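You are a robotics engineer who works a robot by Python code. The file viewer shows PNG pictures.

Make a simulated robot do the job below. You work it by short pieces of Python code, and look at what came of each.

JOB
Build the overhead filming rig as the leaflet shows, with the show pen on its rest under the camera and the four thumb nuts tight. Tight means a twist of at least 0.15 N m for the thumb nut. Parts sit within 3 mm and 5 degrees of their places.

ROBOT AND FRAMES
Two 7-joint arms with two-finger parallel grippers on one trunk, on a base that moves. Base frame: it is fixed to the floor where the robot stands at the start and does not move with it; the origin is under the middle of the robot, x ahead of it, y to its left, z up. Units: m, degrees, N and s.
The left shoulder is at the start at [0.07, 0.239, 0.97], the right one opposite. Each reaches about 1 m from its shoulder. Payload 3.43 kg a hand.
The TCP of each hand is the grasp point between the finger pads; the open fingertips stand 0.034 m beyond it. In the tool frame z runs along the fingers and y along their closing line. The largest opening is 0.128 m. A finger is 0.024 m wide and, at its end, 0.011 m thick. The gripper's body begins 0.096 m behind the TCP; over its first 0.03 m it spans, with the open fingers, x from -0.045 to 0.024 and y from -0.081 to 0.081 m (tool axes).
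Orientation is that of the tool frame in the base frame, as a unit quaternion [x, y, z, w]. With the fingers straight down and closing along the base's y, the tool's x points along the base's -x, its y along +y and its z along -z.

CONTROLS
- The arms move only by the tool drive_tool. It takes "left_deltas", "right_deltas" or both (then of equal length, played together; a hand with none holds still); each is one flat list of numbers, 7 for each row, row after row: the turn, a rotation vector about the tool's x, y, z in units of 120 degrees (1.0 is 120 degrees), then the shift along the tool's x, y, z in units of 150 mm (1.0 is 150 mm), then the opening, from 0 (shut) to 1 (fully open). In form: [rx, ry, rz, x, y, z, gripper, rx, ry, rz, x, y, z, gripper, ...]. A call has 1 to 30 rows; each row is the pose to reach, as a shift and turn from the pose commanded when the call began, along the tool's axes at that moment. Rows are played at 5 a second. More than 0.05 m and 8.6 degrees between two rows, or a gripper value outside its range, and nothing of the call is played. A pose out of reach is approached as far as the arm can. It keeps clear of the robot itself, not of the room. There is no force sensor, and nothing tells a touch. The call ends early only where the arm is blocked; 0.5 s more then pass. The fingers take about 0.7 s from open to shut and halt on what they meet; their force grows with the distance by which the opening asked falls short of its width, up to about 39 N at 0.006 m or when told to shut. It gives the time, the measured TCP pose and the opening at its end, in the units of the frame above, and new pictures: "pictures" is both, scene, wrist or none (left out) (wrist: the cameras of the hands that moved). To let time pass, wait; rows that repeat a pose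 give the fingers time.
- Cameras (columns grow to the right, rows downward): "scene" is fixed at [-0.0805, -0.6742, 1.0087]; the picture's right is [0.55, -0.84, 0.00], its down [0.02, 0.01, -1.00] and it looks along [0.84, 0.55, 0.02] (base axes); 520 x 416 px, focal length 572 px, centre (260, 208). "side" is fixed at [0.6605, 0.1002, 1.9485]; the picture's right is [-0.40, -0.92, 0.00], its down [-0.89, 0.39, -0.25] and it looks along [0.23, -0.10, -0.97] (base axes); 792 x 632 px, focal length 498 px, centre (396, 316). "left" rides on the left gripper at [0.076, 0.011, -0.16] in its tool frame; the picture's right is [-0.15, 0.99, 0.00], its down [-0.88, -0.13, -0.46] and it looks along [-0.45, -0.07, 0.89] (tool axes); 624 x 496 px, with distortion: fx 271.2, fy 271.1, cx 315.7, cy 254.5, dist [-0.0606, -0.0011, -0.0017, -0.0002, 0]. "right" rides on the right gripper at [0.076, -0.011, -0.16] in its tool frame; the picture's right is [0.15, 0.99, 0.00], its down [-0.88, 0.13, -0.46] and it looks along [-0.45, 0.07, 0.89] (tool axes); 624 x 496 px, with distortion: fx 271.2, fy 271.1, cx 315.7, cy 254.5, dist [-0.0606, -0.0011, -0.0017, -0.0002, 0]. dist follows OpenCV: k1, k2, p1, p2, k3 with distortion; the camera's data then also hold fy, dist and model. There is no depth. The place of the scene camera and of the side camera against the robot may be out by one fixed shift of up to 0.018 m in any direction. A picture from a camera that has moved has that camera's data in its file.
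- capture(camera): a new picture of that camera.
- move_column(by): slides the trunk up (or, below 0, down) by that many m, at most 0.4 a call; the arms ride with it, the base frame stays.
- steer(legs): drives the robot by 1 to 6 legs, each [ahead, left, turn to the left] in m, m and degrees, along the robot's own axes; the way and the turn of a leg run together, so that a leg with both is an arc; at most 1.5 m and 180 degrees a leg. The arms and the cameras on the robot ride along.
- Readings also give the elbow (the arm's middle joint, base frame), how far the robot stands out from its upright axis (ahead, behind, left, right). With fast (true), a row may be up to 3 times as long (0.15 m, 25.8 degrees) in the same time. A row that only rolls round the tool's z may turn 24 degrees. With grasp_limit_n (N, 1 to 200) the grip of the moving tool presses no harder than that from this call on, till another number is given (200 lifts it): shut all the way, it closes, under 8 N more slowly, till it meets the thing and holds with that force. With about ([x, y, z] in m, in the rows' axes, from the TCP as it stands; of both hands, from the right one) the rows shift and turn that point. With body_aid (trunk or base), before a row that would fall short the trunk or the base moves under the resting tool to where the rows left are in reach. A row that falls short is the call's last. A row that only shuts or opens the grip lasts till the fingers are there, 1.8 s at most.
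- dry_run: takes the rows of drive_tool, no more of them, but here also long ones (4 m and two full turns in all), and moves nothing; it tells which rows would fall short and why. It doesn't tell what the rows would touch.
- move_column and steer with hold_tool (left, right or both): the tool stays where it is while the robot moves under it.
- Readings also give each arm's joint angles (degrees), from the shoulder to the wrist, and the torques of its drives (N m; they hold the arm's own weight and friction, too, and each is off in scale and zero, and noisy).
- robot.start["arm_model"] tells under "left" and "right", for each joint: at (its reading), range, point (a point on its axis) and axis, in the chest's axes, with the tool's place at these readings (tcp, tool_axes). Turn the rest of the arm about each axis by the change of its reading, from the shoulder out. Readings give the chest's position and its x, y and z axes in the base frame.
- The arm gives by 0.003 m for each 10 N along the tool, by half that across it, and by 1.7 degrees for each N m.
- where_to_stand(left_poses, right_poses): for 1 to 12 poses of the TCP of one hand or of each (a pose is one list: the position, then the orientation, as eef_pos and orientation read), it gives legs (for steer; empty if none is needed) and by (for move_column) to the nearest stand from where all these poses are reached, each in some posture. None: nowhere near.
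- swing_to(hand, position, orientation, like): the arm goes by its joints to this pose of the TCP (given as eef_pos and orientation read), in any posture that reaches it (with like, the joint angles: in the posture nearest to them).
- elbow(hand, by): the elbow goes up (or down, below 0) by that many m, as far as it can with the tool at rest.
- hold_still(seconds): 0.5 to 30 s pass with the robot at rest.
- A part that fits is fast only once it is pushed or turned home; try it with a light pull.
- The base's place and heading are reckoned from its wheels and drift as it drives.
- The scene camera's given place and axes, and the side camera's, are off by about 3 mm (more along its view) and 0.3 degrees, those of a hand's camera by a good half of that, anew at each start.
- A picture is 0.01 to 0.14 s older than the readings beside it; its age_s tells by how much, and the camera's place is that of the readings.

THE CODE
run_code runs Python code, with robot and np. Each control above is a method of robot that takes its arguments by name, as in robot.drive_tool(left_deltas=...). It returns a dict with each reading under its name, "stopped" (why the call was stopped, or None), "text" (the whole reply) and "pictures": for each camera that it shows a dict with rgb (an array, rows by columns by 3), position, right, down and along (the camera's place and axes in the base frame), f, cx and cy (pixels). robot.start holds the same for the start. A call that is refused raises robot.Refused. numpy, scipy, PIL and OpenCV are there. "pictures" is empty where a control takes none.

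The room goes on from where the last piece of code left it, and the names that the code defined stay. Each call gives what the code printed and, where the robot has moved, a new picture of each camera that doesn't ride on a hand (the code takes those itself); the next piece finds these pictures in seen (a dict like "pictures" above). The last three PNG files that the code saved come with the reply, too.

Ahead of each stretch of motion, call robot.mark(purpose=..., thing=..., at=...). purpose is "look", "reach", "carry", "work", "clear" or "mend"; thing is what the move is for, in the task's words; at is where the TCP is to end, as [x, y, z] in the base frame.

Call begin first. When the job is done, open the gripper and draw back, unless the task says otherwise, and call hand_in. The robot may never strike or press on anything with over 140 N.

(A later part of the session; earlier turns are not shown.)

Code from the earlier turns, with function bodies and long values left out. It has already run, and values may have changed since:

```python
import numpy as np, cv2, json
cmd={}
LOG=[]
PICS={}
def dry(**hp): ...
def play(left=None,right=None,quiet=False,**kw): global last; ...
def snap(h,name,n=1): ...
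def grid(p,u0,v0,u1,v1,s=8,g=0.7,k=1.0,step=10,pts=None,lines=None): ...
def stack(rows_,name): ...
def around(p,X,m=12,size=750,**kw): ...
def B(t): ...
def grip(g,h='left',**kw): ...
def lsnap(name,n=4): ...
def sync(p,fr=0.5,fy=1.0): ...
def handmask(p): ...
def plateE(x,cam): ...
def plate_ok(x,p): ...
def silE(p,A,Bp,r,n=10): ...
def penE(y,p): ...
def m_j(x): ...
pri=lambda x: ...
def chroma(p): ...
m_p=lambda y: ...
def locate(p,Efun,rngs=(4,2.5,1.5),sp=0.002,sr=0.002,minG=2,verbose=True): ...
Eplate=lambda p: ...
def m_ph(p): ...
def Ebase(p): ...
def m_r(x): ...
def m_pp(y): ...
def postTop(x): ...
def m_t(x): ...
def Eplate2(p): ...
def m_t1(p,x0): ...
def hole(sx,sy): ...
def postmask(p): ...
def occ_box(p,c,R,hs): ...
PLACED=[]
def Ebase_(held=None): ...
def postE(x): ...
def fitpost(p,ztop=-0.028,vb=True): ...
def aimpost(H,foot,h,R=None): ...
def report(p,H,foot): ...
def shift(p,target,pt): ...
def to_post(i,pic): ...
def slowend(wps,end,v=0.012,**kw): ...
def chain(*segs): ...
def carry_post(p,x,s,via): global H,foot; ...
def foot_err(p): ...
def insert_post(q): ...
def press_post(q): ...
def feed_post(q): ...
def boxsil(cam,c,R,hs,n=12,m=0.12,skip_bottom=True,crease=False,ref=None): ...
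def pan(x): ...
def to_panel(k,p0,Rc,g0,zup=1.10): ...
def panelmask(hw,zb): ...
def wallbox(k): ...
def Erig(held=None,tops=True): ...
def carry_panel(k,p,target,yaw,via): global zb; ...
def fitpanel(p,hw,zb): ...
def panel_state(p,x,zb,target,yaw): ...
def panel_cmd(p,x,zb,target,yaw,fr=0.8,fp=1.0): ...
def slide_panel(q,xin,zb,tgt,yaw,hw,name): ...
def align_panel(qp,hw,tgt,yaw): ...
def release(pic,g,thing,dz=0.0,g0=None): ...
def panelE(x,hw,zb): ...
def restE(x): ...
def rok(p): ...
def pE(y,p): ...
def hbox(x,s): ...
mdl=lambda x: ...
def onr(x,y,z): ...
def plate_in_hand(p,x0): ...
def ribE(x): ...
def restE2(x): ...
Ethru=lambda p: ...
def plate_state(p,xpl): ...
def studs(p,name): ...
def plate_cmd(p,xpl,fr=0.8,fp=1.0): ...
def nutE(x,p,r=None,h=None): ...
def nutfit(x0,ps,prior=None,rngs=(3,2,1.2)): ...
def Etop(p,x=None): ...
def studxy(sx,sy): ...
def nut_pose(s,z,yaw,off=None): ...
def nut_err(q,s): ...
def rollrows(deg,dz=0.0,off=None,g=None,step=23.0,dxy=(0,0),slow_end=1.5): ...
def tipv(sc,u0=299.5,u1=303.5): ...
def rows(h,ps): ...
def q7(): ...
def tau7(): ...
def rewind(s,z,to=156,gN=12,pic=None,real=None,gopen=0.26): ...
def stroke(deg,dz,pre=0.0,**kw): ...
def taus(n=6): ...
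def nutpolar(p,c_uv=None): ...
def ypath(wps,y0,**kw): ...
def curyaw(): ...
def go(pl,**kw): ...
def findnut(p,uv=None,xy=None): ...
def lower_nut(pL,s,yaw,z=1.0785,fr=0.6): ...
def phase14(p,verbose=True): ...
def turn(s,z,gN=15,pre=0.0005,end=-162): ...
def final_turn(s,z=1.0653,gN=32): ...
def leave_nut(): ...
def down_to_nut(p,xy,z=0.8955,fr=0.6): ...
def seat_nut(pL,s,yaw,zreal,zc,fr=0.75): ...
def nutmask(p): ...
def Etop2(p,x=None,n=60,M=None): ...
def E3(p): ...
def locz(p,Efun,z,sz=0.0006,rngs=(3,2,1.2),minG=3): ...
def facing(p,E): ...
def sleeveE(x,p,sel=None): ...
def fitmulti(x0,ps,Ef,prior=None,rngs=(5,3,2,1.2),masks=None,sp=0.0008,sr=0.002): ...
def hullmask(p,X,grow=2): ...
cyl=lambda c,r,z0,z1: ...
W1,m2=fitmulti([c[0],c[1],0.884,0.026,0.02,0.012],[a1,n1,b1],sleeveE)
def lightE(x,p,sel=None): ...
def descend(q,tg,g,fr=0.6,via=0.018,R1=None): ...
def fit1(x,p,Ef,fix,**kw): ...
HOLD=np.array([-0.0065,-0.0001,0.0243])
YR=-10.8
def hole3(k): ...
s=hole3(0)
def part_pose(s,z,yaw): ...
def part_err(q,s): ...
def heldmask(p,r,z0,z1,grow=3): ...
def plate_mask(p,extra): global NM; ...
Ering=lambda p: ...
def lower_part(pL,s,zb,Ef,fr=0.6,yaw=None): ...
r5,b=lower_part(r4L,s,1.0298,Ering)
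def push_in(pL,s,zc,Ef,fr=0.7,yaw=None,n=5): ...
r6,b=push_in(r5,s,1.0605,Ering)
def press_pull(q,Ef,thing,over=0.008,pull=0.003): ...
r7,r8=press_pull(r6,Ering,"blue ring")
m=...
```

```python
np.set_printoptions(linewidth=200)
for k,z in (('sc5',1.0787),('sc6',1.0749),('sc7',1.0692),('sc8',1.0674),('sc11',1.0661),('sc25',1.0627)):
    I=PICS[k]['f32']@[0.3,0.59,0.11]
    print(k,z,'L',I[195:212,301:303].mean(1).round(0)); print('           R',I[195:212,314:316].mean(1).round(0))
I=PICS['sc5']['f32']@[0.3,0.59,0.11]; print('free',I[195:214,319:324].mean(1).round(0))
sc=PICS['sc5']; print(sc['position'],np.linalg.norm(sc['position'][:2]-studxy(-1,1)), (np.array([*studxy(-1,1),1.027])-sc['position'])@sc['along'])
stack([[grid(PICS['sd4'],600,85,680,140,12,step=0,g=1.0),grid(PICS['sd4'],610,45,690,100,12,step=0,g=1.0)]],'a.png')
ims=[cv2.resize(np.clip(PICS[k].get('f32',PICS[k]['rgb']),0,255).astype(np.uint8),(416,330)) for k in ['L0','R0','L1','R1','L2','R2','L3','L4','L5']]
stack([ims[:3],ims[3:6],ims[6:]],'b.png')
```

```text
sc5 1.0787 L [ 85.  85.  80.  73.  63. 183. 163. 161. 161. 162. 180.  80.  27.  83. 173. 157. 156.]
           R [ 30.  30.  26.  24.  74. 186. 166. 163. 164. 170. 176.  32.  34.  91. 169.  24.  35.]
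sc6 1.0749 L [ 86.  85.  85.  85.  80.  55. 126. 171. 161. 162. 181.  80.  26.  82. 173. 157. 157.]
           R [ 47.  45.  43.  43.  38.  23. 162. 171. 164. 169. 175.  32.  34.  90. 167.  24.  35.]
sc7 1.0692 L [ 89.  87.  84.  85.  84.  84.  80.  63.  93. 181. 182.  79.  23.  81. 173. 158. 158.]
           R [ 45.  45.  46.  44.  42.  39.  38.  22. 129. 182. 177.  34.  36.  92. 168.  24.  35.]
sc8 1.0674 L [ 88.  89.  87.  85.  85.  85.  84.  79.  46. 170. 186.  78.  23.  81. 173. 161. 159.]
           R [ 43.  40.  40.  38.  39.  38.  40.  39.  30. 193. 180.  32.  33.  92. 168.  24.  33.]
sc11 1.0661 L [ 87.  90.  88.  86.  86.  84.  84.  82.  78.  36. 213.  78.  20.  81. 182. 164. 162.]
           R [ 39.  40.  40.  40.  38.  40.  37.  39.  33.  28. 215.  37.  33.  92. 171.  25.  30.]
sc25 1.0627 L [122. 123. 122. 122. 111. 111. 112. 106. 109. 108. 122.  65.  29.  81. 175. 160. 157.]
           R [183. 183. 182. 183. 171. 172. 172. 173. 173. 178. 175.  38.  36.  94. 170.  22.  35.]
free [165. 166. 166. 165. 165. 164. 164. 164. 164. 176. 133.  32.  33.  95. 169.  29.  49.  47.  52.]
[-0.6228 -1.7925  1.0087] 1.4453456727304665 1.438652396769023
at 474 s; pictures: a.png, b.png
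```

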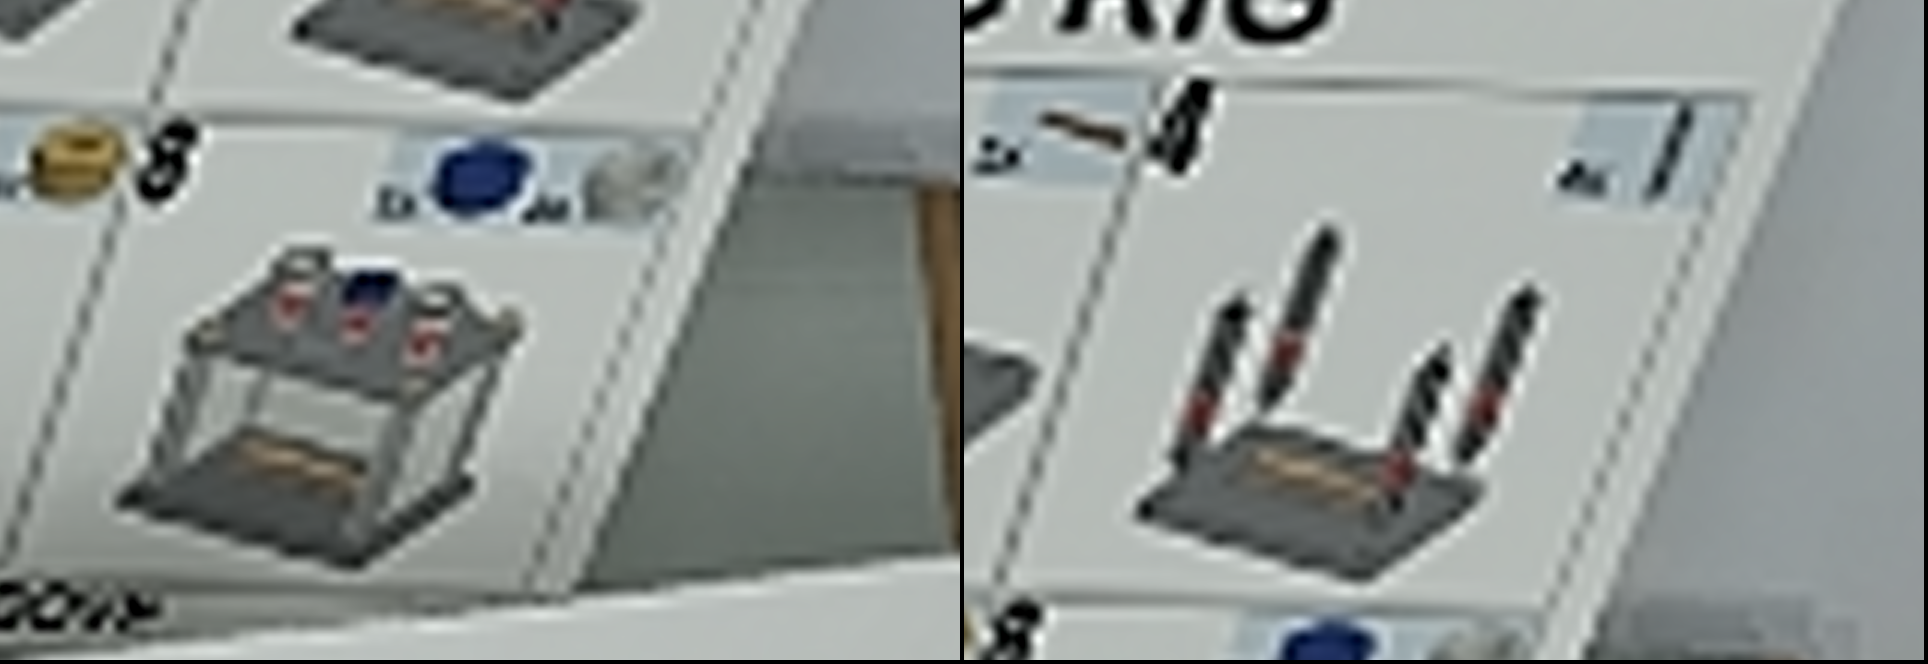

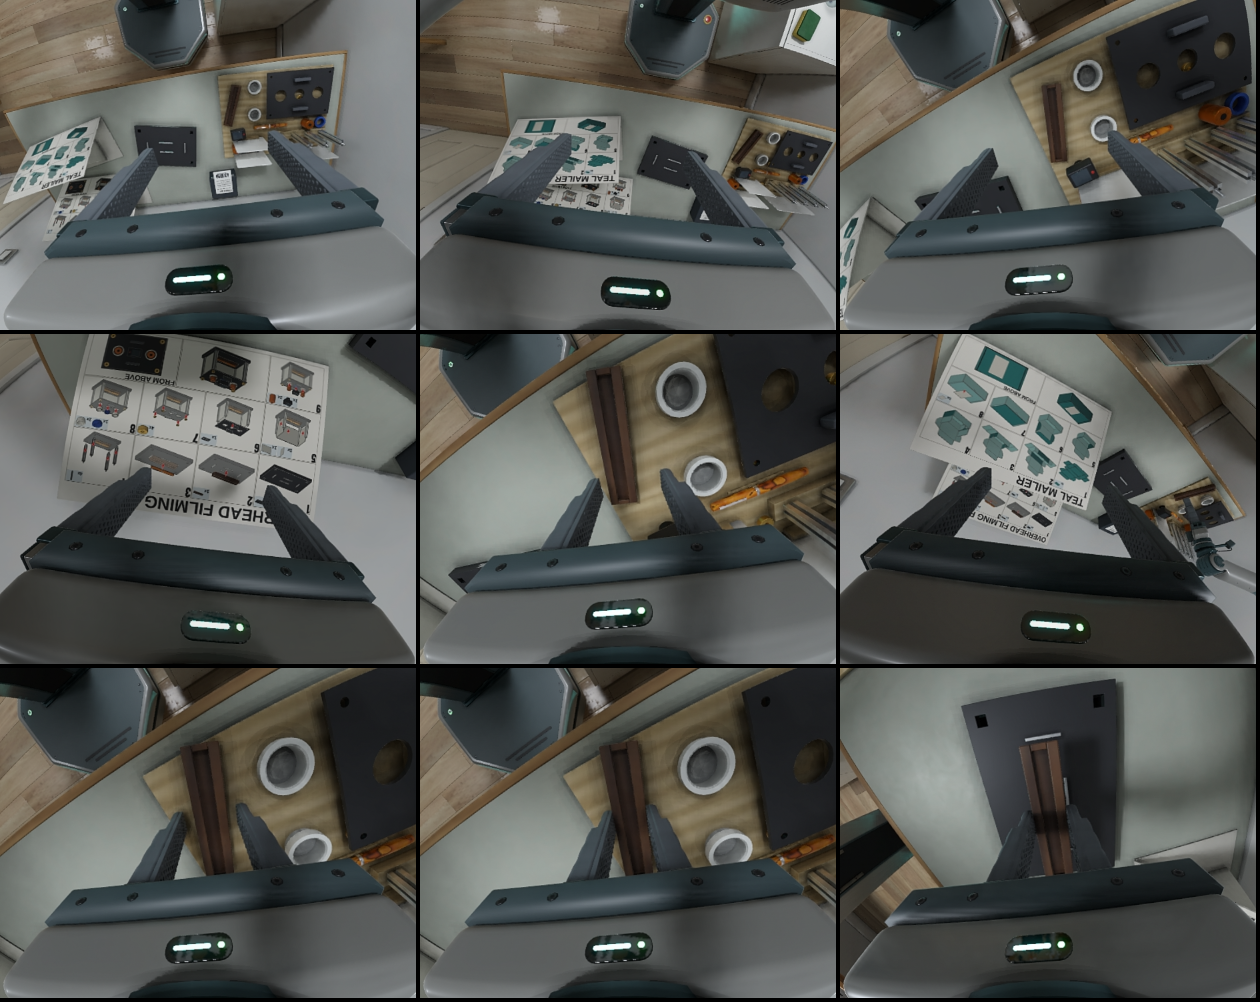

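```python
p0,Rc,g=cmd['left']; p0=p0.copy(); at=lambda z,g:(np.array([p0[0],p0[1],z]),Rc,g)
robot.mark(purpose="mend",thing="blue ring",at=B((p0[0],p0[1],1.066)))
go_=0.050/0.128
play(left=[at(1.0632,0),at(1.0618,0),at(1.0618,go_),at(1.0645,go_),at(1.0658,go_),at(1.0658,0)])
r9=locate(lsnap('r9'),Ering,minG=3); y,m=fit1([s[0],s[1],1.039,0.0221,0.0156,0.0128],r9,sleeveE,[3,4,5])
zr=r9['tool'][0][2]
robot.mark(purpose="work",thing="blue ring",at=B((p0[0],p0[1],1.065)))
play(left=[at(1.0658-d,0) for d in(0.004,0.009,0.0135)])
r10=locate(lsnap('r10'),Ering,minG=3); y,m=fit1([s[0],s[1],1.039,0.0221,0.0156,0.0128],r10,sleeveE,[3,4,5])
stack([[grid(r9,270,185,365,275,6,step=20),grid(r10,270,185,365,275,6,step=20),grid(snap('scene','sc',6),335,188,375,215,16,g=0.8)]],'a.png')
```

```text
t=476.9 left cmd [ 0.273  -0.7465  1.0658] err mm [0.3 0.6 0.5] rot [ 0.23  0.03 -0.09] w 0.0428 
   q [96.1, 17.6, -93.3, 89.9, 95.5, -88.7, 61.5] tau [31.26, -0.67, 11.77, -1.6, -0.13, 0.18, 0.15] elbow [ 0.134 -0.438  1.309]
[150/156 med 0.10] 
 sd [0.0001 0.0002 0.0001 0.0015 0.0012 0.0003]
tool [ 0.2737 -0.7462  1.0659] d mm [0.8 0.4 0.3] deg [-0.09  0.06 -0.05] | vs cmd [0.7 0.3 0.1] [ 0.26 -0.05 -0.05]
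[37/39 med 0.12] 
 sd [0.0003 0.0001 0.0008 0.0001 0.0001 0.0001 0.     0.     0.    ]
[ 0.2797 -0.7473  1.0394  0.022   0.0158  0.0128] [ 0. -0.  0.]
in tool [-6.06 -0.04 26.46] tool z 1.0659
t=478.0 left cmd [ 0.273  -0.7465  1.0523] err mm [ 0.   0.8 13.6] rot [-0.04 -0.58  0.17] w 0.0429 
   q [95.8, 17.7, -93.2, 89.9, 94.8, -88.3, 61.6] tau [14.72, -3.51, 0.47, 0.31, 0.36, 0.66, 0.0] elbow [ 0.134 -0.434  1.308]
[130/157 med 0.10] 
 sd [0.0001 0.0002 0.0001 0.0014 0.0012 0.0003]
tool [ 0.2735 -0.7459  1.0656] d mm [ 0.3 -0.1  0.1] deg [-0.04 -0.01  0.01] | vs cmd [ 0.5  0.6 13.3] [-0.04 -0.71  0.06]
[36/39 med 0.13] 
 sd [0.0003 0.0001 0.0008 0.0001 0.0001 0.0001 0.     0.     0.    ]
[ 0.28   -0.747   1.0389  0.022   0.0158  0.0128] [ 0. -0.  0.]
in tool [-6.26  0.03 26.7 ] tool z 1.0656
at 478 s; pictures: scene, side, a.png
```

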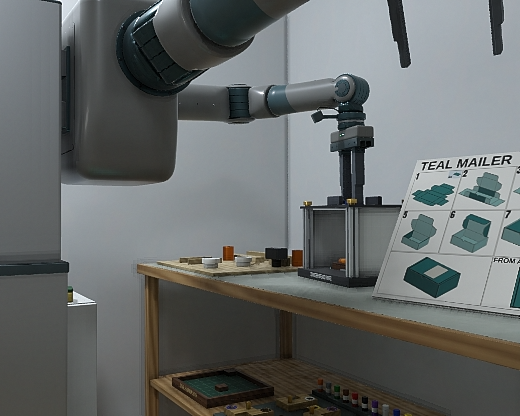

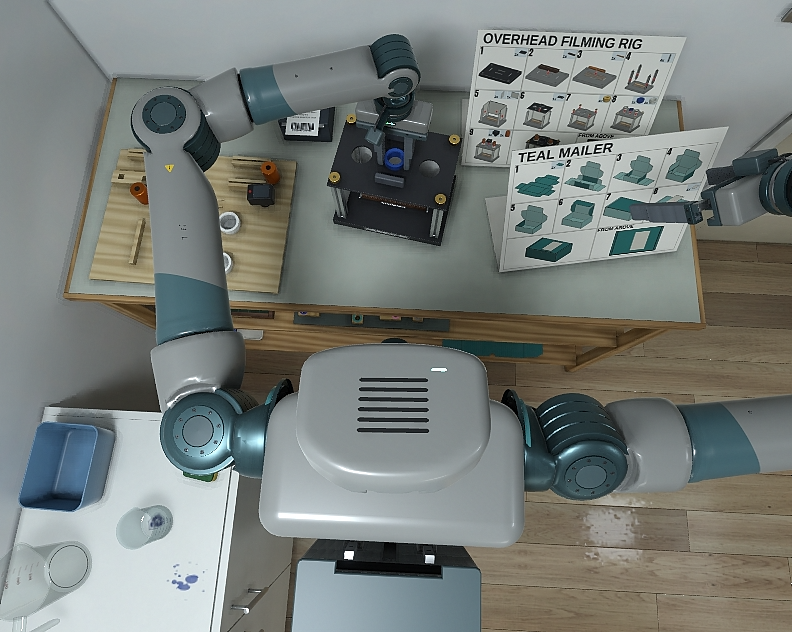

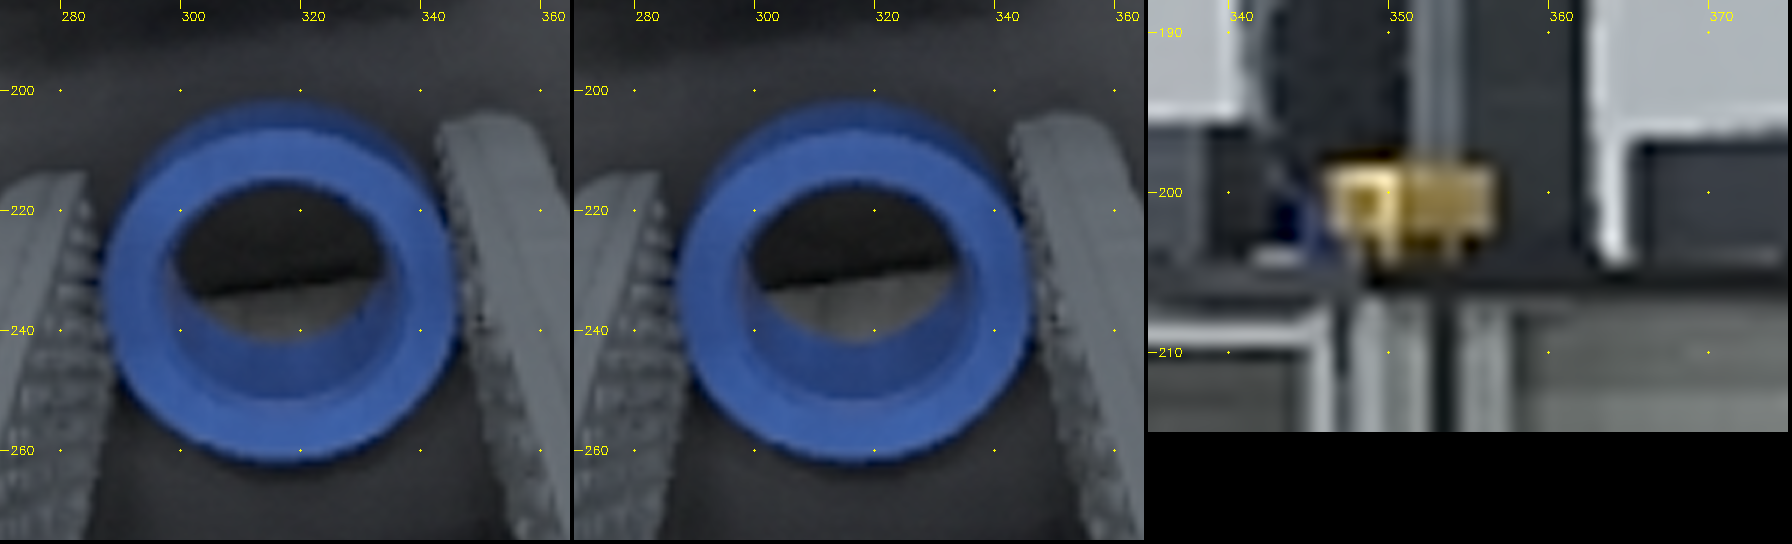

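```python
play(left=[at(z,0) for z in(1.058,1.0635,1.0662,1.0682)])
r11=locate(lsnap('r11'),Ering,minG=3); y,m=fit1([s[0],s[1],1.040,0.0221,0.0156,0.0128],r11,sleeveE,[3,4,5])
```

```text
t=479.2 left cmd [ 0.273  -0.7465  1.0682] err mm [ 0.  -2.1  0.2] rot [-0.03  0.23 -0.09] w 0.0428 
   q [96.0, 17.7, -92.7, 89.8, 95.7, -89.0, 61.4] tau [31.01, 0.0, 12.02, -1.82, -0.01, 0.07, 0.06] elbow [ 0.136 -0.437  1.31 ]
[151/154 med 0.10] 
 sd [0.0001 0.0002 0.0001 0.0015 0.0012 0.0003]
tool [ 0.2731 -0.747   1.0688] d mm [0.5 0.9 0.8] deg [ 0.02  0.04 -0.04] | vs cmd [ 0.1 -0.6  0.6] [-0.03  0.1  -0.01]
[35/37 med 0.13] 
 sd [0.0003 0.0001 0.0008 0.0001 0.0001 0.0001 0.     0.     0.    ]
[ 0.2793 -0.7483  1.0422  0.022   0.0157  0.0128] [ 0. -0.  0.]
in tool [-6.31 -0.02 26.56] tool z 1.0688
at 479 s; pictures: scene, side
```

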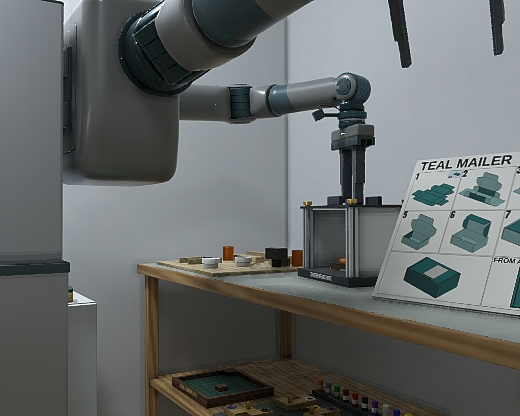

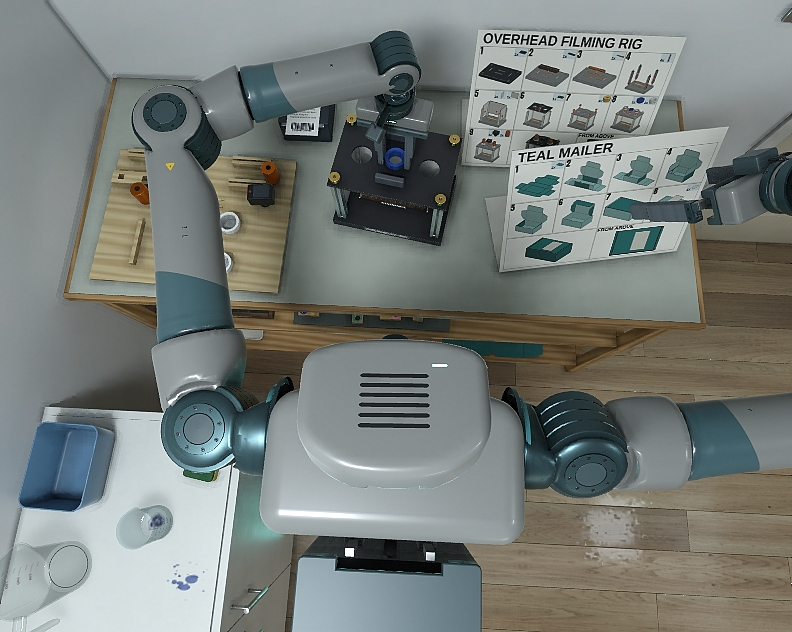

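```python
robot.mark(purpose="work",thing="blue ring",at=B((p0[0],p0[1],1.0656)))
play(left=[at(z,0) for z in(1.074,1.080,1.081)],quiet=True)
r12=locate(lsnap('r12'),Ering,minG=3); HOLD=np.array([-0.0063,0,0.0266]); part_err(r12,s)
r13,b=push_in(r12,s,1.0555,Ering,n=7)
p0,Rc,g=cmd['left']; p0=p0.copy(); z1=r13['tool'][0][2]
play(left=[at(z,0) for z in(1.061,z1-0.001,z1+0.0005,z1+0.0013)])
r14=locate(lsnap('r14'),Ering,minG=3); print(z1,r14['tool'][0][2])
for p in (r13,r14): y,m=fit1([s[0],s[1],1.040,0.0221,0.0156,0.0128],p,sleeveE,[3,4,5])
```

```text
[149/157 med 0.11] 
 sd [0.0001 0.0002 0.0001 0.0016 0.0013 0.0004]
tool [ 0.2732 -0.7476  1.08  ] d mm [ 0.7 -0.7  1.1] deg [-0.03  0.07  0.02] | vs cmd [ 0.2 -1.1 -1. ] [ 0.    0.29 -0.04]
bottom vs hole mm [-0.24 -0.95] z 1.0336 tilt deg [-0.29  0.  ] yaw -10.8
t=481.9 left cmd [ 0.2732 -0.7466  1.0555] err mm [0.  2.  9.7] rot [-0.02  0.11  0.02] w 0.0428 
   q [95.4, 17.7, -92.6, 89.7, 95.0, -89.0, 61.3] tau [21.24, -2.61, 4.7, -1.16, -0.08, 0.4, 0.15] elbow [ 0.137 -0.436  1.307]
[150/157 med 0.11] 
 sd [0.0001 0.0002 0.0001 0.0015 0.0012 0.0003]
tool [ 0.2733 -0.746   1.0652] d mm [ 0.5 -1.3  0.8] deg [-0.05  0.09  0.04] | vs cmd [0.1 0.7 9.7] [ 0.03 -0.06 -0.03]
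bottom vs hole mm [0.09 0.68] z 1.0188 tilt deg [0.06 0.03] yaw -10.8
t=483.0 left cmd [ 0.2732 -0.7466  1.0665] err mm [-0.1  1.1  0.9] rot [0.11 0.02 0.02] w 0.0428 
   q [95.6, 17.8, -92.3, 90.1, 95.1, -89.3, 61.6] tau [31.74, -0.82, 12.22, -1.48, -0.07, 0.18, 0.16] elbow [ 0.136 -0.435  1.303]
[154/157 med 0.11] 
 sd [0.0001 0.0002 0.0001 0.0015 0.0012 0.0003]
tool [ 0.2732 -0.7461  1.0675] d mm [ 1.  -0.3  0.4] deg [-0.05  0.09 -0.07] | vs cmd [-0.   0.5  1. ] [ 0.05 -0.04 -0.03]
1.065215683805051 1.067509009721451
[37/40 med 0.13] 
 sd [0.0003 0.0001 0.0008 0.0001 0.0001 0.0001 0.     0.     0.    ]
[ 0.2794 -0.7472  1.0388  0.022   0.0158  0.0128] [ 0. -0.  0.]
in tool [-6.27 -0.03 26.39] tool z 1.0652
[37/40 med 0.17] 
 sd [0.0003 0.0001 0.0008 0.0001 0.0001 0.0001 0.     0.     0.    ]
[ 0.2793 -0.7473  1.0412  0.022   0.0158  0.0128] [ 0. -0.  0.]
in tool [-6.23 -0.03 26.31] tool z 1.0675
at 483 s; pictures: scene, side
```

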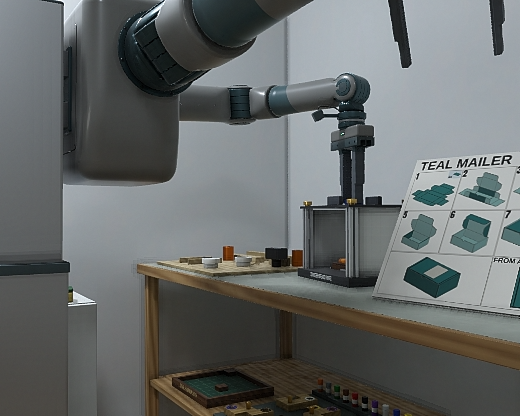

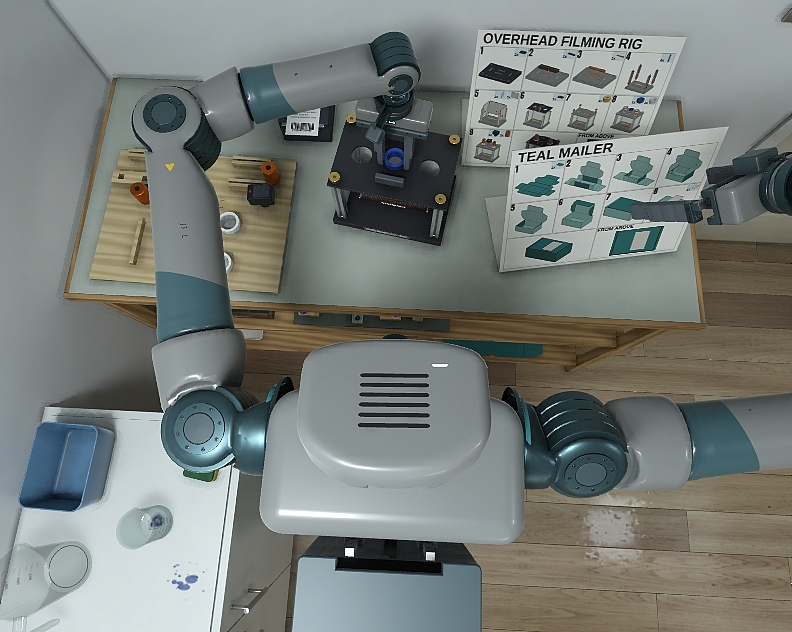

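```python
robot.mark(purpose="carry",thing="blue ring",at=B((p0[0],p0[1],1.0654)))
pc=p0+[0,-0.0005,0]; at2=lambda z,g:(np.array([pc[0],pc[1],z]),Rc,g)
play(left=[at2(1.0650,0),at2(1.0632,0)],quiet=True)
robot.mark(purpose="clear",thing="blue ring",at=B((p0[0],p0[1],1.11)))
play(left=[at2(1.0645,0.054/0.128)],quiet=True)
G_W=0.062/0.128
robot.mark(purpose="reach",thing="white cup",at=B((W1[0],W1[1],0.911)))
pl=ypath([((pc[0],pc[1],1.112),YR,0.056/0.128),((0.225,-0.52,1.105),YR,G_W),((W1[0],W1[1]-0.008,0.995),YR,G_W),((W1[0],W1[1],0.95),YR,G_W)],YR,v=0.043,w=8.4,blend=0.025)
print(len(pl)); dry(left=pl); go(pl)
w1=lsnap('w1'); y,m=fit1([W1[0],W1[1],0.885,0.025,0.0193,0.0114],w1,sleeveE,[3,4,5])
stack([[around(w1,m[0][1][:,:3],m=70,size=900)]],'a.png')
```

```text
14
every row is in reach
t=488.3 left cmd [ 0.194  -0.3627  0.95  ] err mm [ 0.3 -0.9  0.4] rot [-0.03  0.23  0.02] w 0.0616 
   q [85.5, 65.2, -96.6, 108.2, 84.8, -80.4, 32.9] tau [20.68, -0.68, 12.16, -0.5, -0.17, 0.06, 0.17] elbow [-0.071 -0.158  1.248]
[42/45 med 0.10] 
 sd [0.0003 0.0001 0.0008 0.0001 0.0001 0.0001 0.     0.     0.    ]
[ 0.1938 -0.3633  0.8852  0.025   0.0194  0.0114] [ 0. -0.  0.]
in tool [-0.07 -0.23 64.38] tool z 0.9496
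at 488 s; pictures: scene, side, a.png
```

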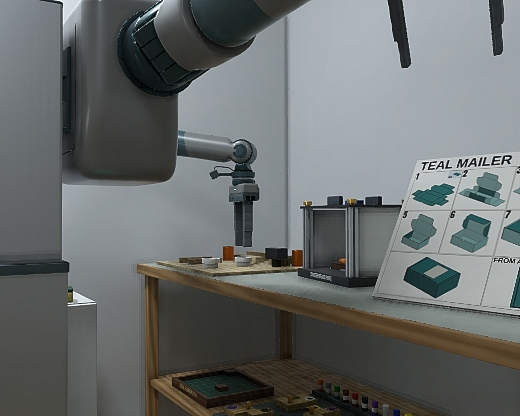

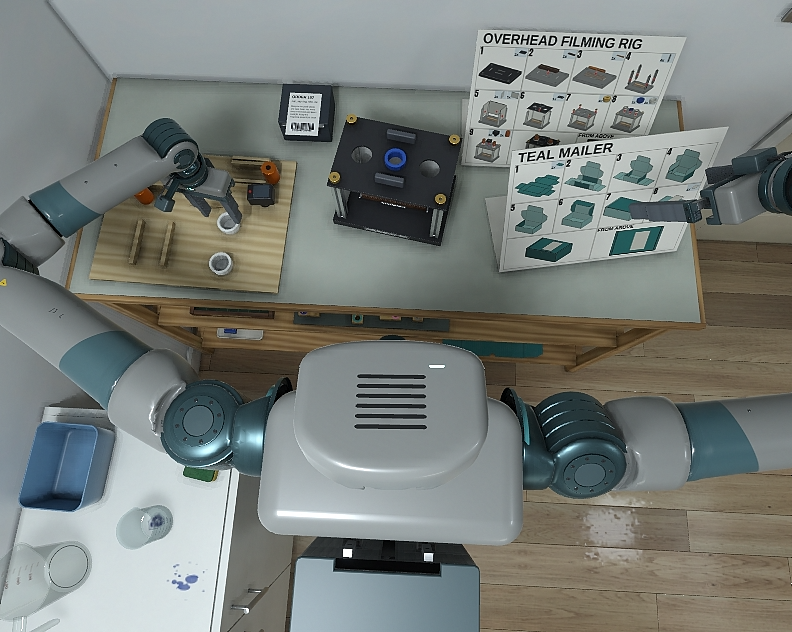

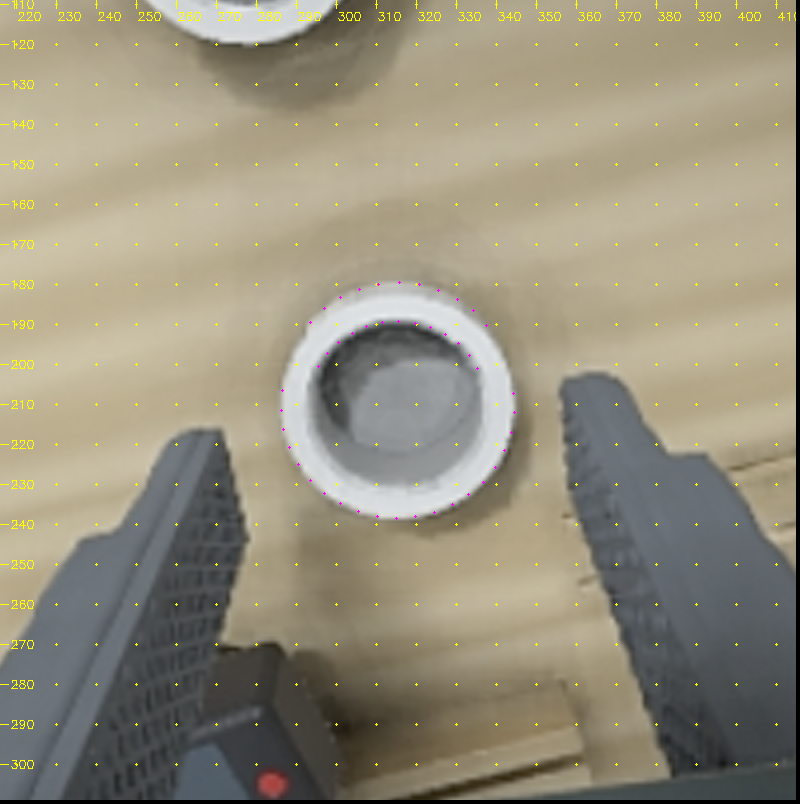

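```python
w2=descend(w1,(y[0],y[1],0.9118),0.060/0.128)
y,m=fit1(y,w2,sleeveE,[3,4,5])
t=w2['tool'][1].T@(y[:3]-w2['tool'][0])
if abs(t[0])<0.004 and abs(t[1])<0.003 and 0.0245<t[2]<0.0295:
    grip(0.0,grasp_limit_n=30); w3=lsnap('w3'); y,m=fit1(y,w3,sleeveE,[3,4,5])
    stack([[around(w3,m[0][1][:,:3],m=30,size=700)]],'a.png')
```

```text
t=489.6 left cmd [ 0.1938 -0.3633  0.9118] err mm [-0.8 -0.2  0.7] rot [-0.03  0.23 -0.11] w 0.0598 
   q [83.2, 64.3, -99.4, 106.8, 82.5, -76.1, 33.1] tau [20.46, 2.89, 11.24, 0.52, -0.18, 0.15, 0.16] elbow [-0.067 -0.159  1.234]
[43/45 med 0.11] 
 sd [0.0002 0.0001 0.0007 0.0001 0.0001 0.0001 0.     0.     0.    ]
[ 0.1935 -0.3628  0.8859  0.0249  0.0194  0.0114] [ 0. -0.  0.]
in tool [-0.32  0.31 26.7 ] tool z 0.9126
t=490.7 left cmd [ 0.1938 -0.3633  0.9118] err mm [-1.1 -0.3  0.9] rot [-0.03  0.23 -0.11] w 0.0486 
   q [83.1, 64.3, -99.3, 106.8, 82.5, -76.1, 33.1] tau [21.68, 1.52, 11.49, 0.4, -0.11, 0.13, 0.18] elbow [-0.066 -0.16   1.236]
[35/36 med 0.10] 
 sd [0.0003 0.0001 0.0007 0.0001 0.0001 0.0001 0.     0.     0.    ]
[ 0.1936 -0.3631  0.8864  0.0249  0.0194  0.0114] [ 0. -0.  0.]
in tool [-0.65  0.15 26.35] tool z 0.9128
at 491 s; pictures: scene, side, a.png
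```

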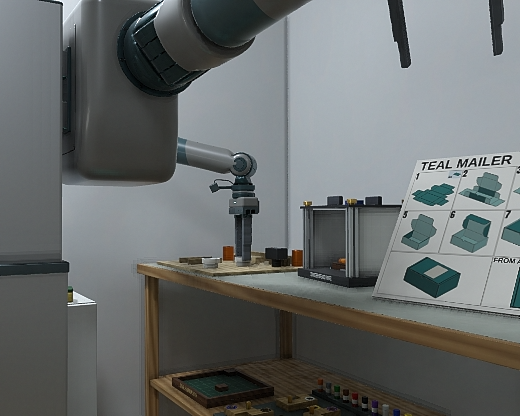

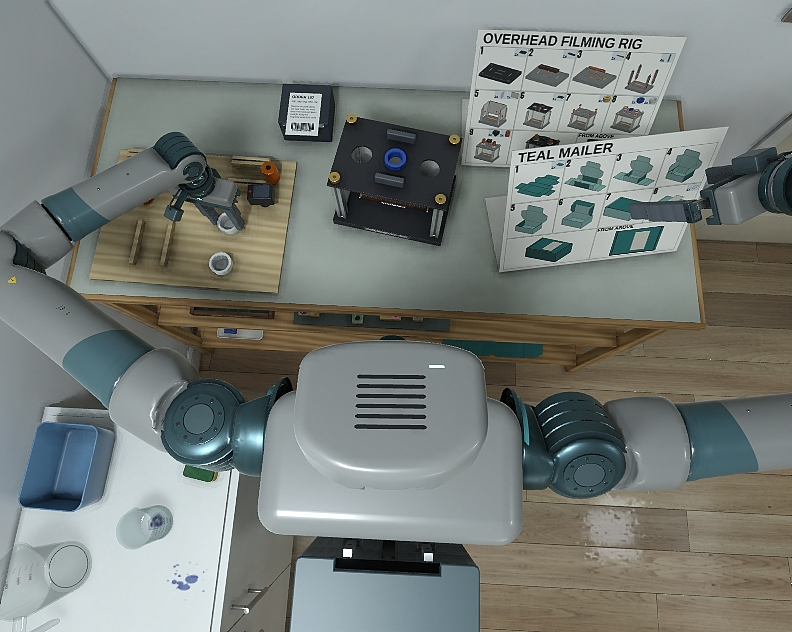

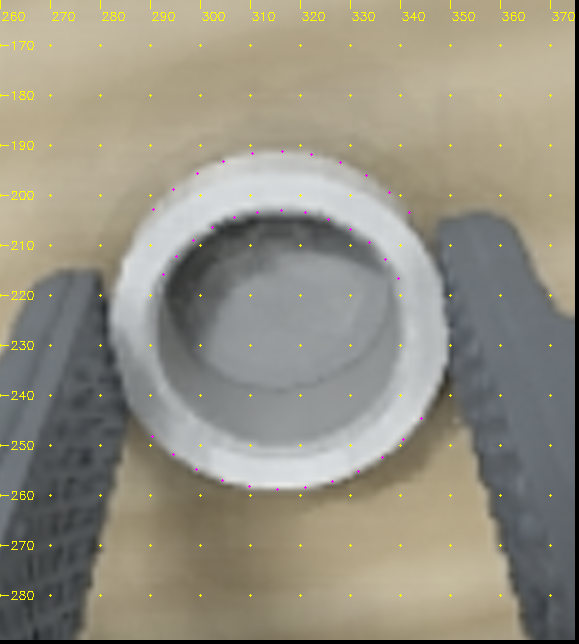

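```python
HOLD=np.array([-0.0007,0.0001,0.027]); HH=0.0277
def placed_mask(p):
    M=np.zeros((496,624),np.uint8)
    for c,r,z0,z1 in PLACED: M|=hullmask(p,cyl(c,r,z0,z1),2)
    return M
PLACED=[(hole3(0),0.0225,1.027,1.039)]
def Eheld(r): return lambda p:Etop2(p,M=plate_mask(p,heldmask(p,r,HOLD[2],HOLD[2]+HH-0.004))|placed_mask(p))
Ecup=Eheld(0.0255)
def carry_to(s,zb,thing,zend,yaw0=None,yaw=None,lift=0.09,ztr=None):
    yaw=YR if yaw is None else yaw; yaw0=curyaw() if yaw0 is None else yaw0
    p0,Rc,g=cmd['left']; off=HOLD[2]+HH; P1,R1=part_pose(s,zb+off,yaw); zt=(1.068 if ztr is None else ztr)+off
    robot.mark(purpose="carry",thing=thing,at=B((P1[0],P1[1],zend)))
    f=(-0.52-p0[1])/(P1[1]-p0[1])
    pl=ypath([(p0+[0,0,lift],yaw0,0),((p0[0]+(P1[0]-p0[0])*f,-0.52,zt),yaw0+(yaw-yaw0)*0.6,0),((P1[0],P1[1]+0.015,zt),yaw,0),(P1,yaw,0)],yaw0,v=0.044,w=8.2,blend=0.03)
    print(len(pl)); dry(left=pl); go(pl)
s=hole3(-1)
carry_to(s,1.052,"white cup",1.066)
w4=locate(lsnap('w4'),Ecup,minG=3); b=part_err(w4,s)
stack([[grid(w4,150,60,580,320,3,pts=w4['E'][:,:3],step=20)]],'a.png')
if np.linalg.norm(b[:2]-s)<0.005:
    w5,b=lower_part(w4,s,1.030,Ecup)
    y,m=fit1([*(w5['tool'][0]+w5['tool'][1]@HOLD),0.0249,0.0194,0.0114],w5,sleeveE,[3,4,5])
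```

```text
16
every row is in reach
t=494.5 left cmd [ 0.2651 -0.8186  1.1067] err mm [-0.6  0.7  1.4] rot [0.1  0.13 0.06] w 0.0486 
   q [99.1, 8.8, -91.0, 83.6, 98.7, -91.4, 64.3] tau [30.44, -1.02, 12.6, -2.01, -0.1, 0.13, 0.28] elbow [ 0.141 -0.498  1.33 ]
[161/164 med 0.10] 
 sd [0.0001 0.0001 0.0001 0.001  0.0011 0.0004]
tool [ 0.265  -0.818   1.1091] d mm [ 1.  -0.2  1. ] deg [-0.03 -0.04 -0.  ] | vs cmd [-0.1  0.6  2.4] [-0.02 -0.12  0.01]
bottom vs hole mm [0.   0.57] z 1.0544 tilt deg [ 0.12 -0.02] yaw -10.8
t=496.1 left cmd [ 0.2651 -0.8186  1.0847] err mm [-0.9 -1.2  0. ] rot [0.21 0.14 0.06] w 0.0486 
   q [97.2, 8.8, -91.8, 84.3, 97.0, -90.0, 64.8] tau [31.3, 0.75, 11.93, -1.57, -0.15, 0.14, 0.14] elbow [ 0.145 -0.502  1.318]
[157/161 med 0.10] 
 sd [0.0001 0.0001 0.0001 0.0009 0.0011 0.0003]
tool [ 0.2644 -0.8195  1.0857] d mm [ 0.8 -0.1  1. ] deg [-0.15 -0.02 -0.09] | vs cmd [-0.7 -1.   1. ] [-0.03  0.01 -0.01]
bottom vs hole mm [-0.74 -0.99] z 1.031 tilt deg [-0.01 -0.03] yaw -10.8
[33/35 med 0.11] 
 sd [0.0003 0.0001 0.0007 0.0001 0.0001 0.0001 0.     0.     0.    ]
[ 0.2648 -0.8194  1.0601  0.0249  0.0194  0.0114] [ 0. -0.  0.]
in tool [-0.32  0.17 25.55] tool z 1.0857
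at 496 s; pictures: scene, side, a.png
```

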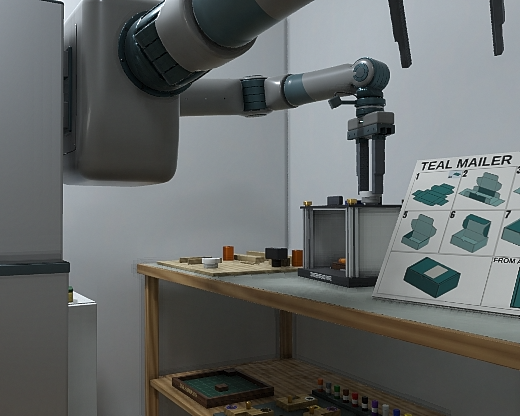

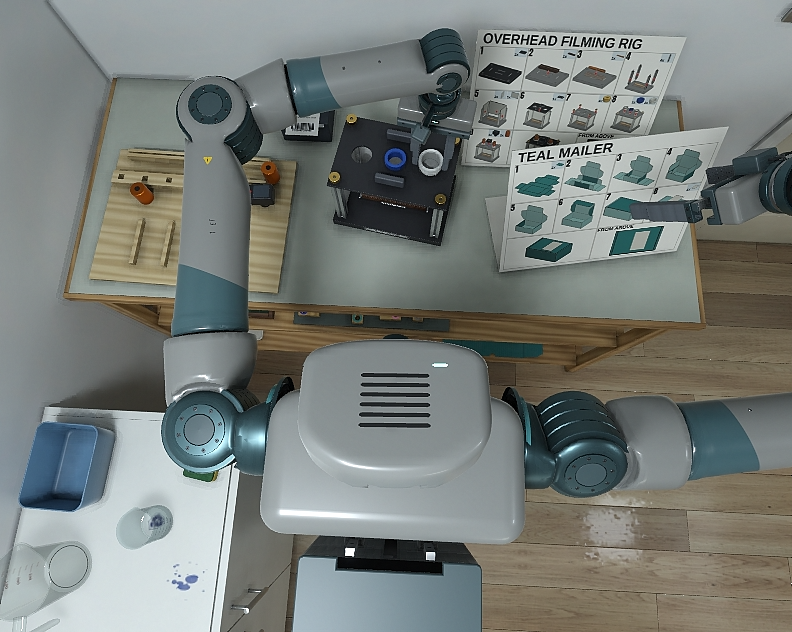

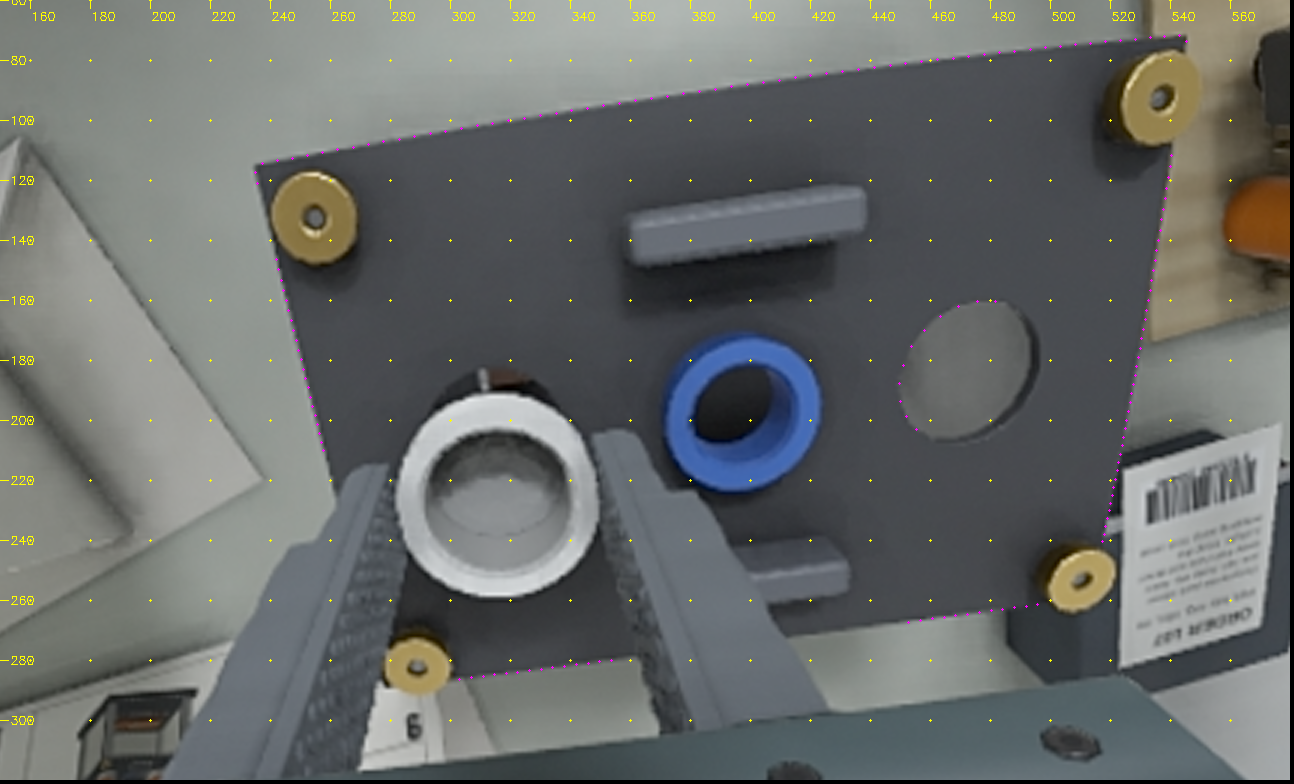

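```python
w6,b=push_in(w5,s,1.0625,Ecup,fr=0.8,n=6)
y,m=fit1([*(w6['tool'][0]+w6['tool'][1]@HOLD),0.0249,0.0194,0.0114],w6,sleeveE,[3,4,5])
stack([[grid(w6,265,175,370,275,7,step=20),grid(snap('scene','sc',6),350,188,395,220,16,g=0.8)]],'a.png')
```

```text
t=497.8 left cmd [ 0.2651 -0.8186  1.0625] err mm [0.2 0.3 5.3] rot [0.   0.   0.06] w 0.0486 
   q [96.5, 9.1, -93.3, 84.2, 96.6, -88.2, 64.4] tau [25.33, -0.62, 7.35, -2.53, -0.53, -0.04, 0.12] elbow [ 0.146 -0.496  1.311]
[132/134 med 0.10] 
 sd [0.0001 0.0001 0.0002 0.0013 0.0012 0.0003]
tool [ 0.2657 -0.8177  1.067 ] d mm [0.6 0.4 0.1] deg [ 0.01  0.02 -0.11] | vs cmd [0.5 0.9 4.5] [-0.12 -0.03 -0.  ]
bottom vs hole mm [0.58 0.78] z 1.0123 tilt deg [ 0.03 -0.12] yaw -10.8
[33/35 med 0.10] 
 sd [0.0003 0.0001 0.0007 0.0001 0.0001 0.0001 0.     0.     0.    ]
[ 0.2661 -0.8177  1.0413  0.0249  0.0194  0.0114] [ 0. -0.  0.]
in tool [-0.4   0.13 25.65] tool z 1.067
at 498 s; pictures: scene, side, a.png
```

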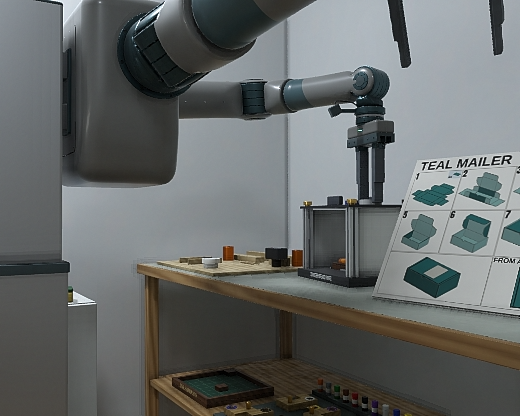

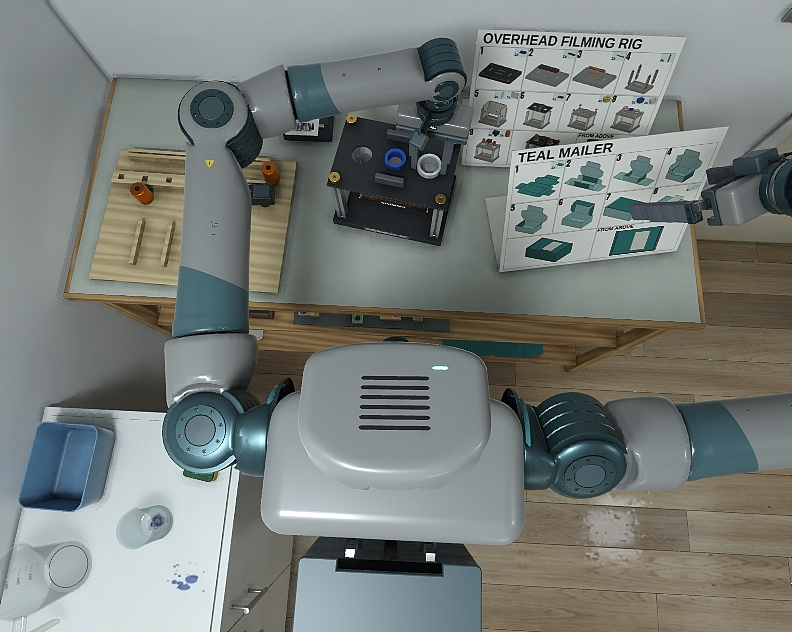

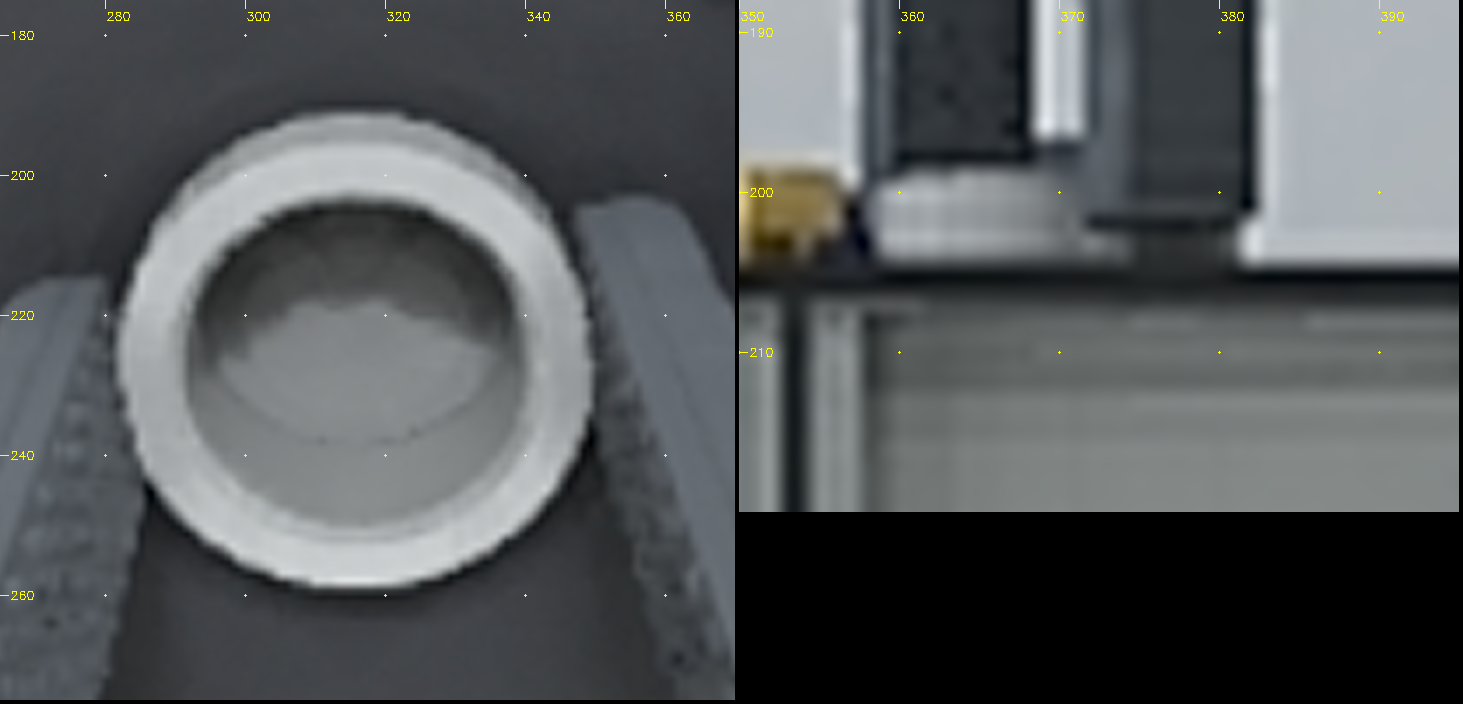

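```python
robot.mark(purpose="work",thing="white cup",at=B((s[0],s[1],1.066)))
p0,Rc,g=cmd['left']; p0=p0.copy()
play(left=[at(1.0595,0),at(1.0565,0)],grasp_limit_n=200)
w7=locate(lsnap('w7'),Ecup,minG=3); y,m=fit1([*(w7['tool'][0]+w7['tool'][1]@HOLD),0.0249,0.0194,0.0114],w7,sleeveE,[3,4,5])
sA=snap('scene','scA',8); z1=w7['tool'][0][2]
play(left=[at(z,0) for z in((1.0565+z1)/2,z1-0.001,z1+0.0005,z1+0.0012)])
w8=locate(lsnap('w8'),Ecup,minG=3); y,m=fit1([*(w8['tool'][0]+w8['tool'][1]@HOLD),0.0249,0.0194,0.0114],w8,sleeveE,[3,4,5])
print(w6['tool'][0][2],z1,w8['tool'][0][2])
stack([[grid(sA,350,190,390,215,20,g=0.8),grid(snap('scene','sc',8),350,190,390,215,20,g=0.8)]],'a.png')
```

```text
t=498.4 left cmd [ 0.2651 -0.8186  1.0565] err mm [ 0.1  0.3 11.3] rot [0.   0.   0.06] w 0.0487 
   q [96.4, 9.0, -93.2, 84.0, 96.5, -88.3, 64.2] tau [18.61, -1.52, 2.07, -1.77, -0.73, 0.42, 0.11] elbow [ 0.144 -0.498  1.309]
[132/134 med 0.10] 
 sd [0.0001 0.0001 0.0002 0.0013 0.0012 0.0003]
tool [ 0.2657 -0.8177  1.0669] d mm [0.6 0.4 0.1] deg [ 0.02  0.   -0.12] | vs cmd [ 0.5  0.9 10.4] [-0.13 -0.1  -0.01]
[33/35 med 0.10] 
 sd [0.0003 0.0001 0.0007 0.0001 0.0001 0.0001 0.     0.     0.    ]
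[ 0.2661 -0.8177  1.0413  0.0249  0.0194  0.0114] [ 0. -0.  0.]
in tool [-0.4   0.15 25.63] tool z 1.0669
t=499.4 left cmd [ 0.2651 -0.8186  1.0681] err mm [ 0.4  0.3 -0.2] rot [-0.05  0.34  0.06] w 0.0487 
   q [96.5, 9.1, -93.0, 84.2, 96.7, -88.6, 64.3] tau [31.62, 1.72, 11.96, -3.18, -0.66, 0.01, 0.05] elbow [ 0.144 -0.498  1.309]
[135/135 med 0.10] 
 sd [0.0001 0.0001 0.0002 0.0013 0.0012 0.0003]
tool [ 0.2659 -0.8177  1.0671] d mm [ 0.5  1.1 -0.2] deg [-0.    0.02 -0.05] | vs cmd [ 0.7  0.9 -1. ] [-0.1   0.14 -0.05]
[32/35 med 0.11] 
 sd [0.0003 0.0001 0.0007 0.0001 0.0001 0.0001 0.     0.     0.    ]
[ 0.2662 -0.8177  1.0414  0.0249  0.0194  0.0114] [ 0. -0.  0.]
in tool [-0.41  0.1  25.76] tool z 1.0671
1.0669781934472355 1.0669449138087514 1.0671108141784083
at 499 s; pictures: scene, side, a.png
```

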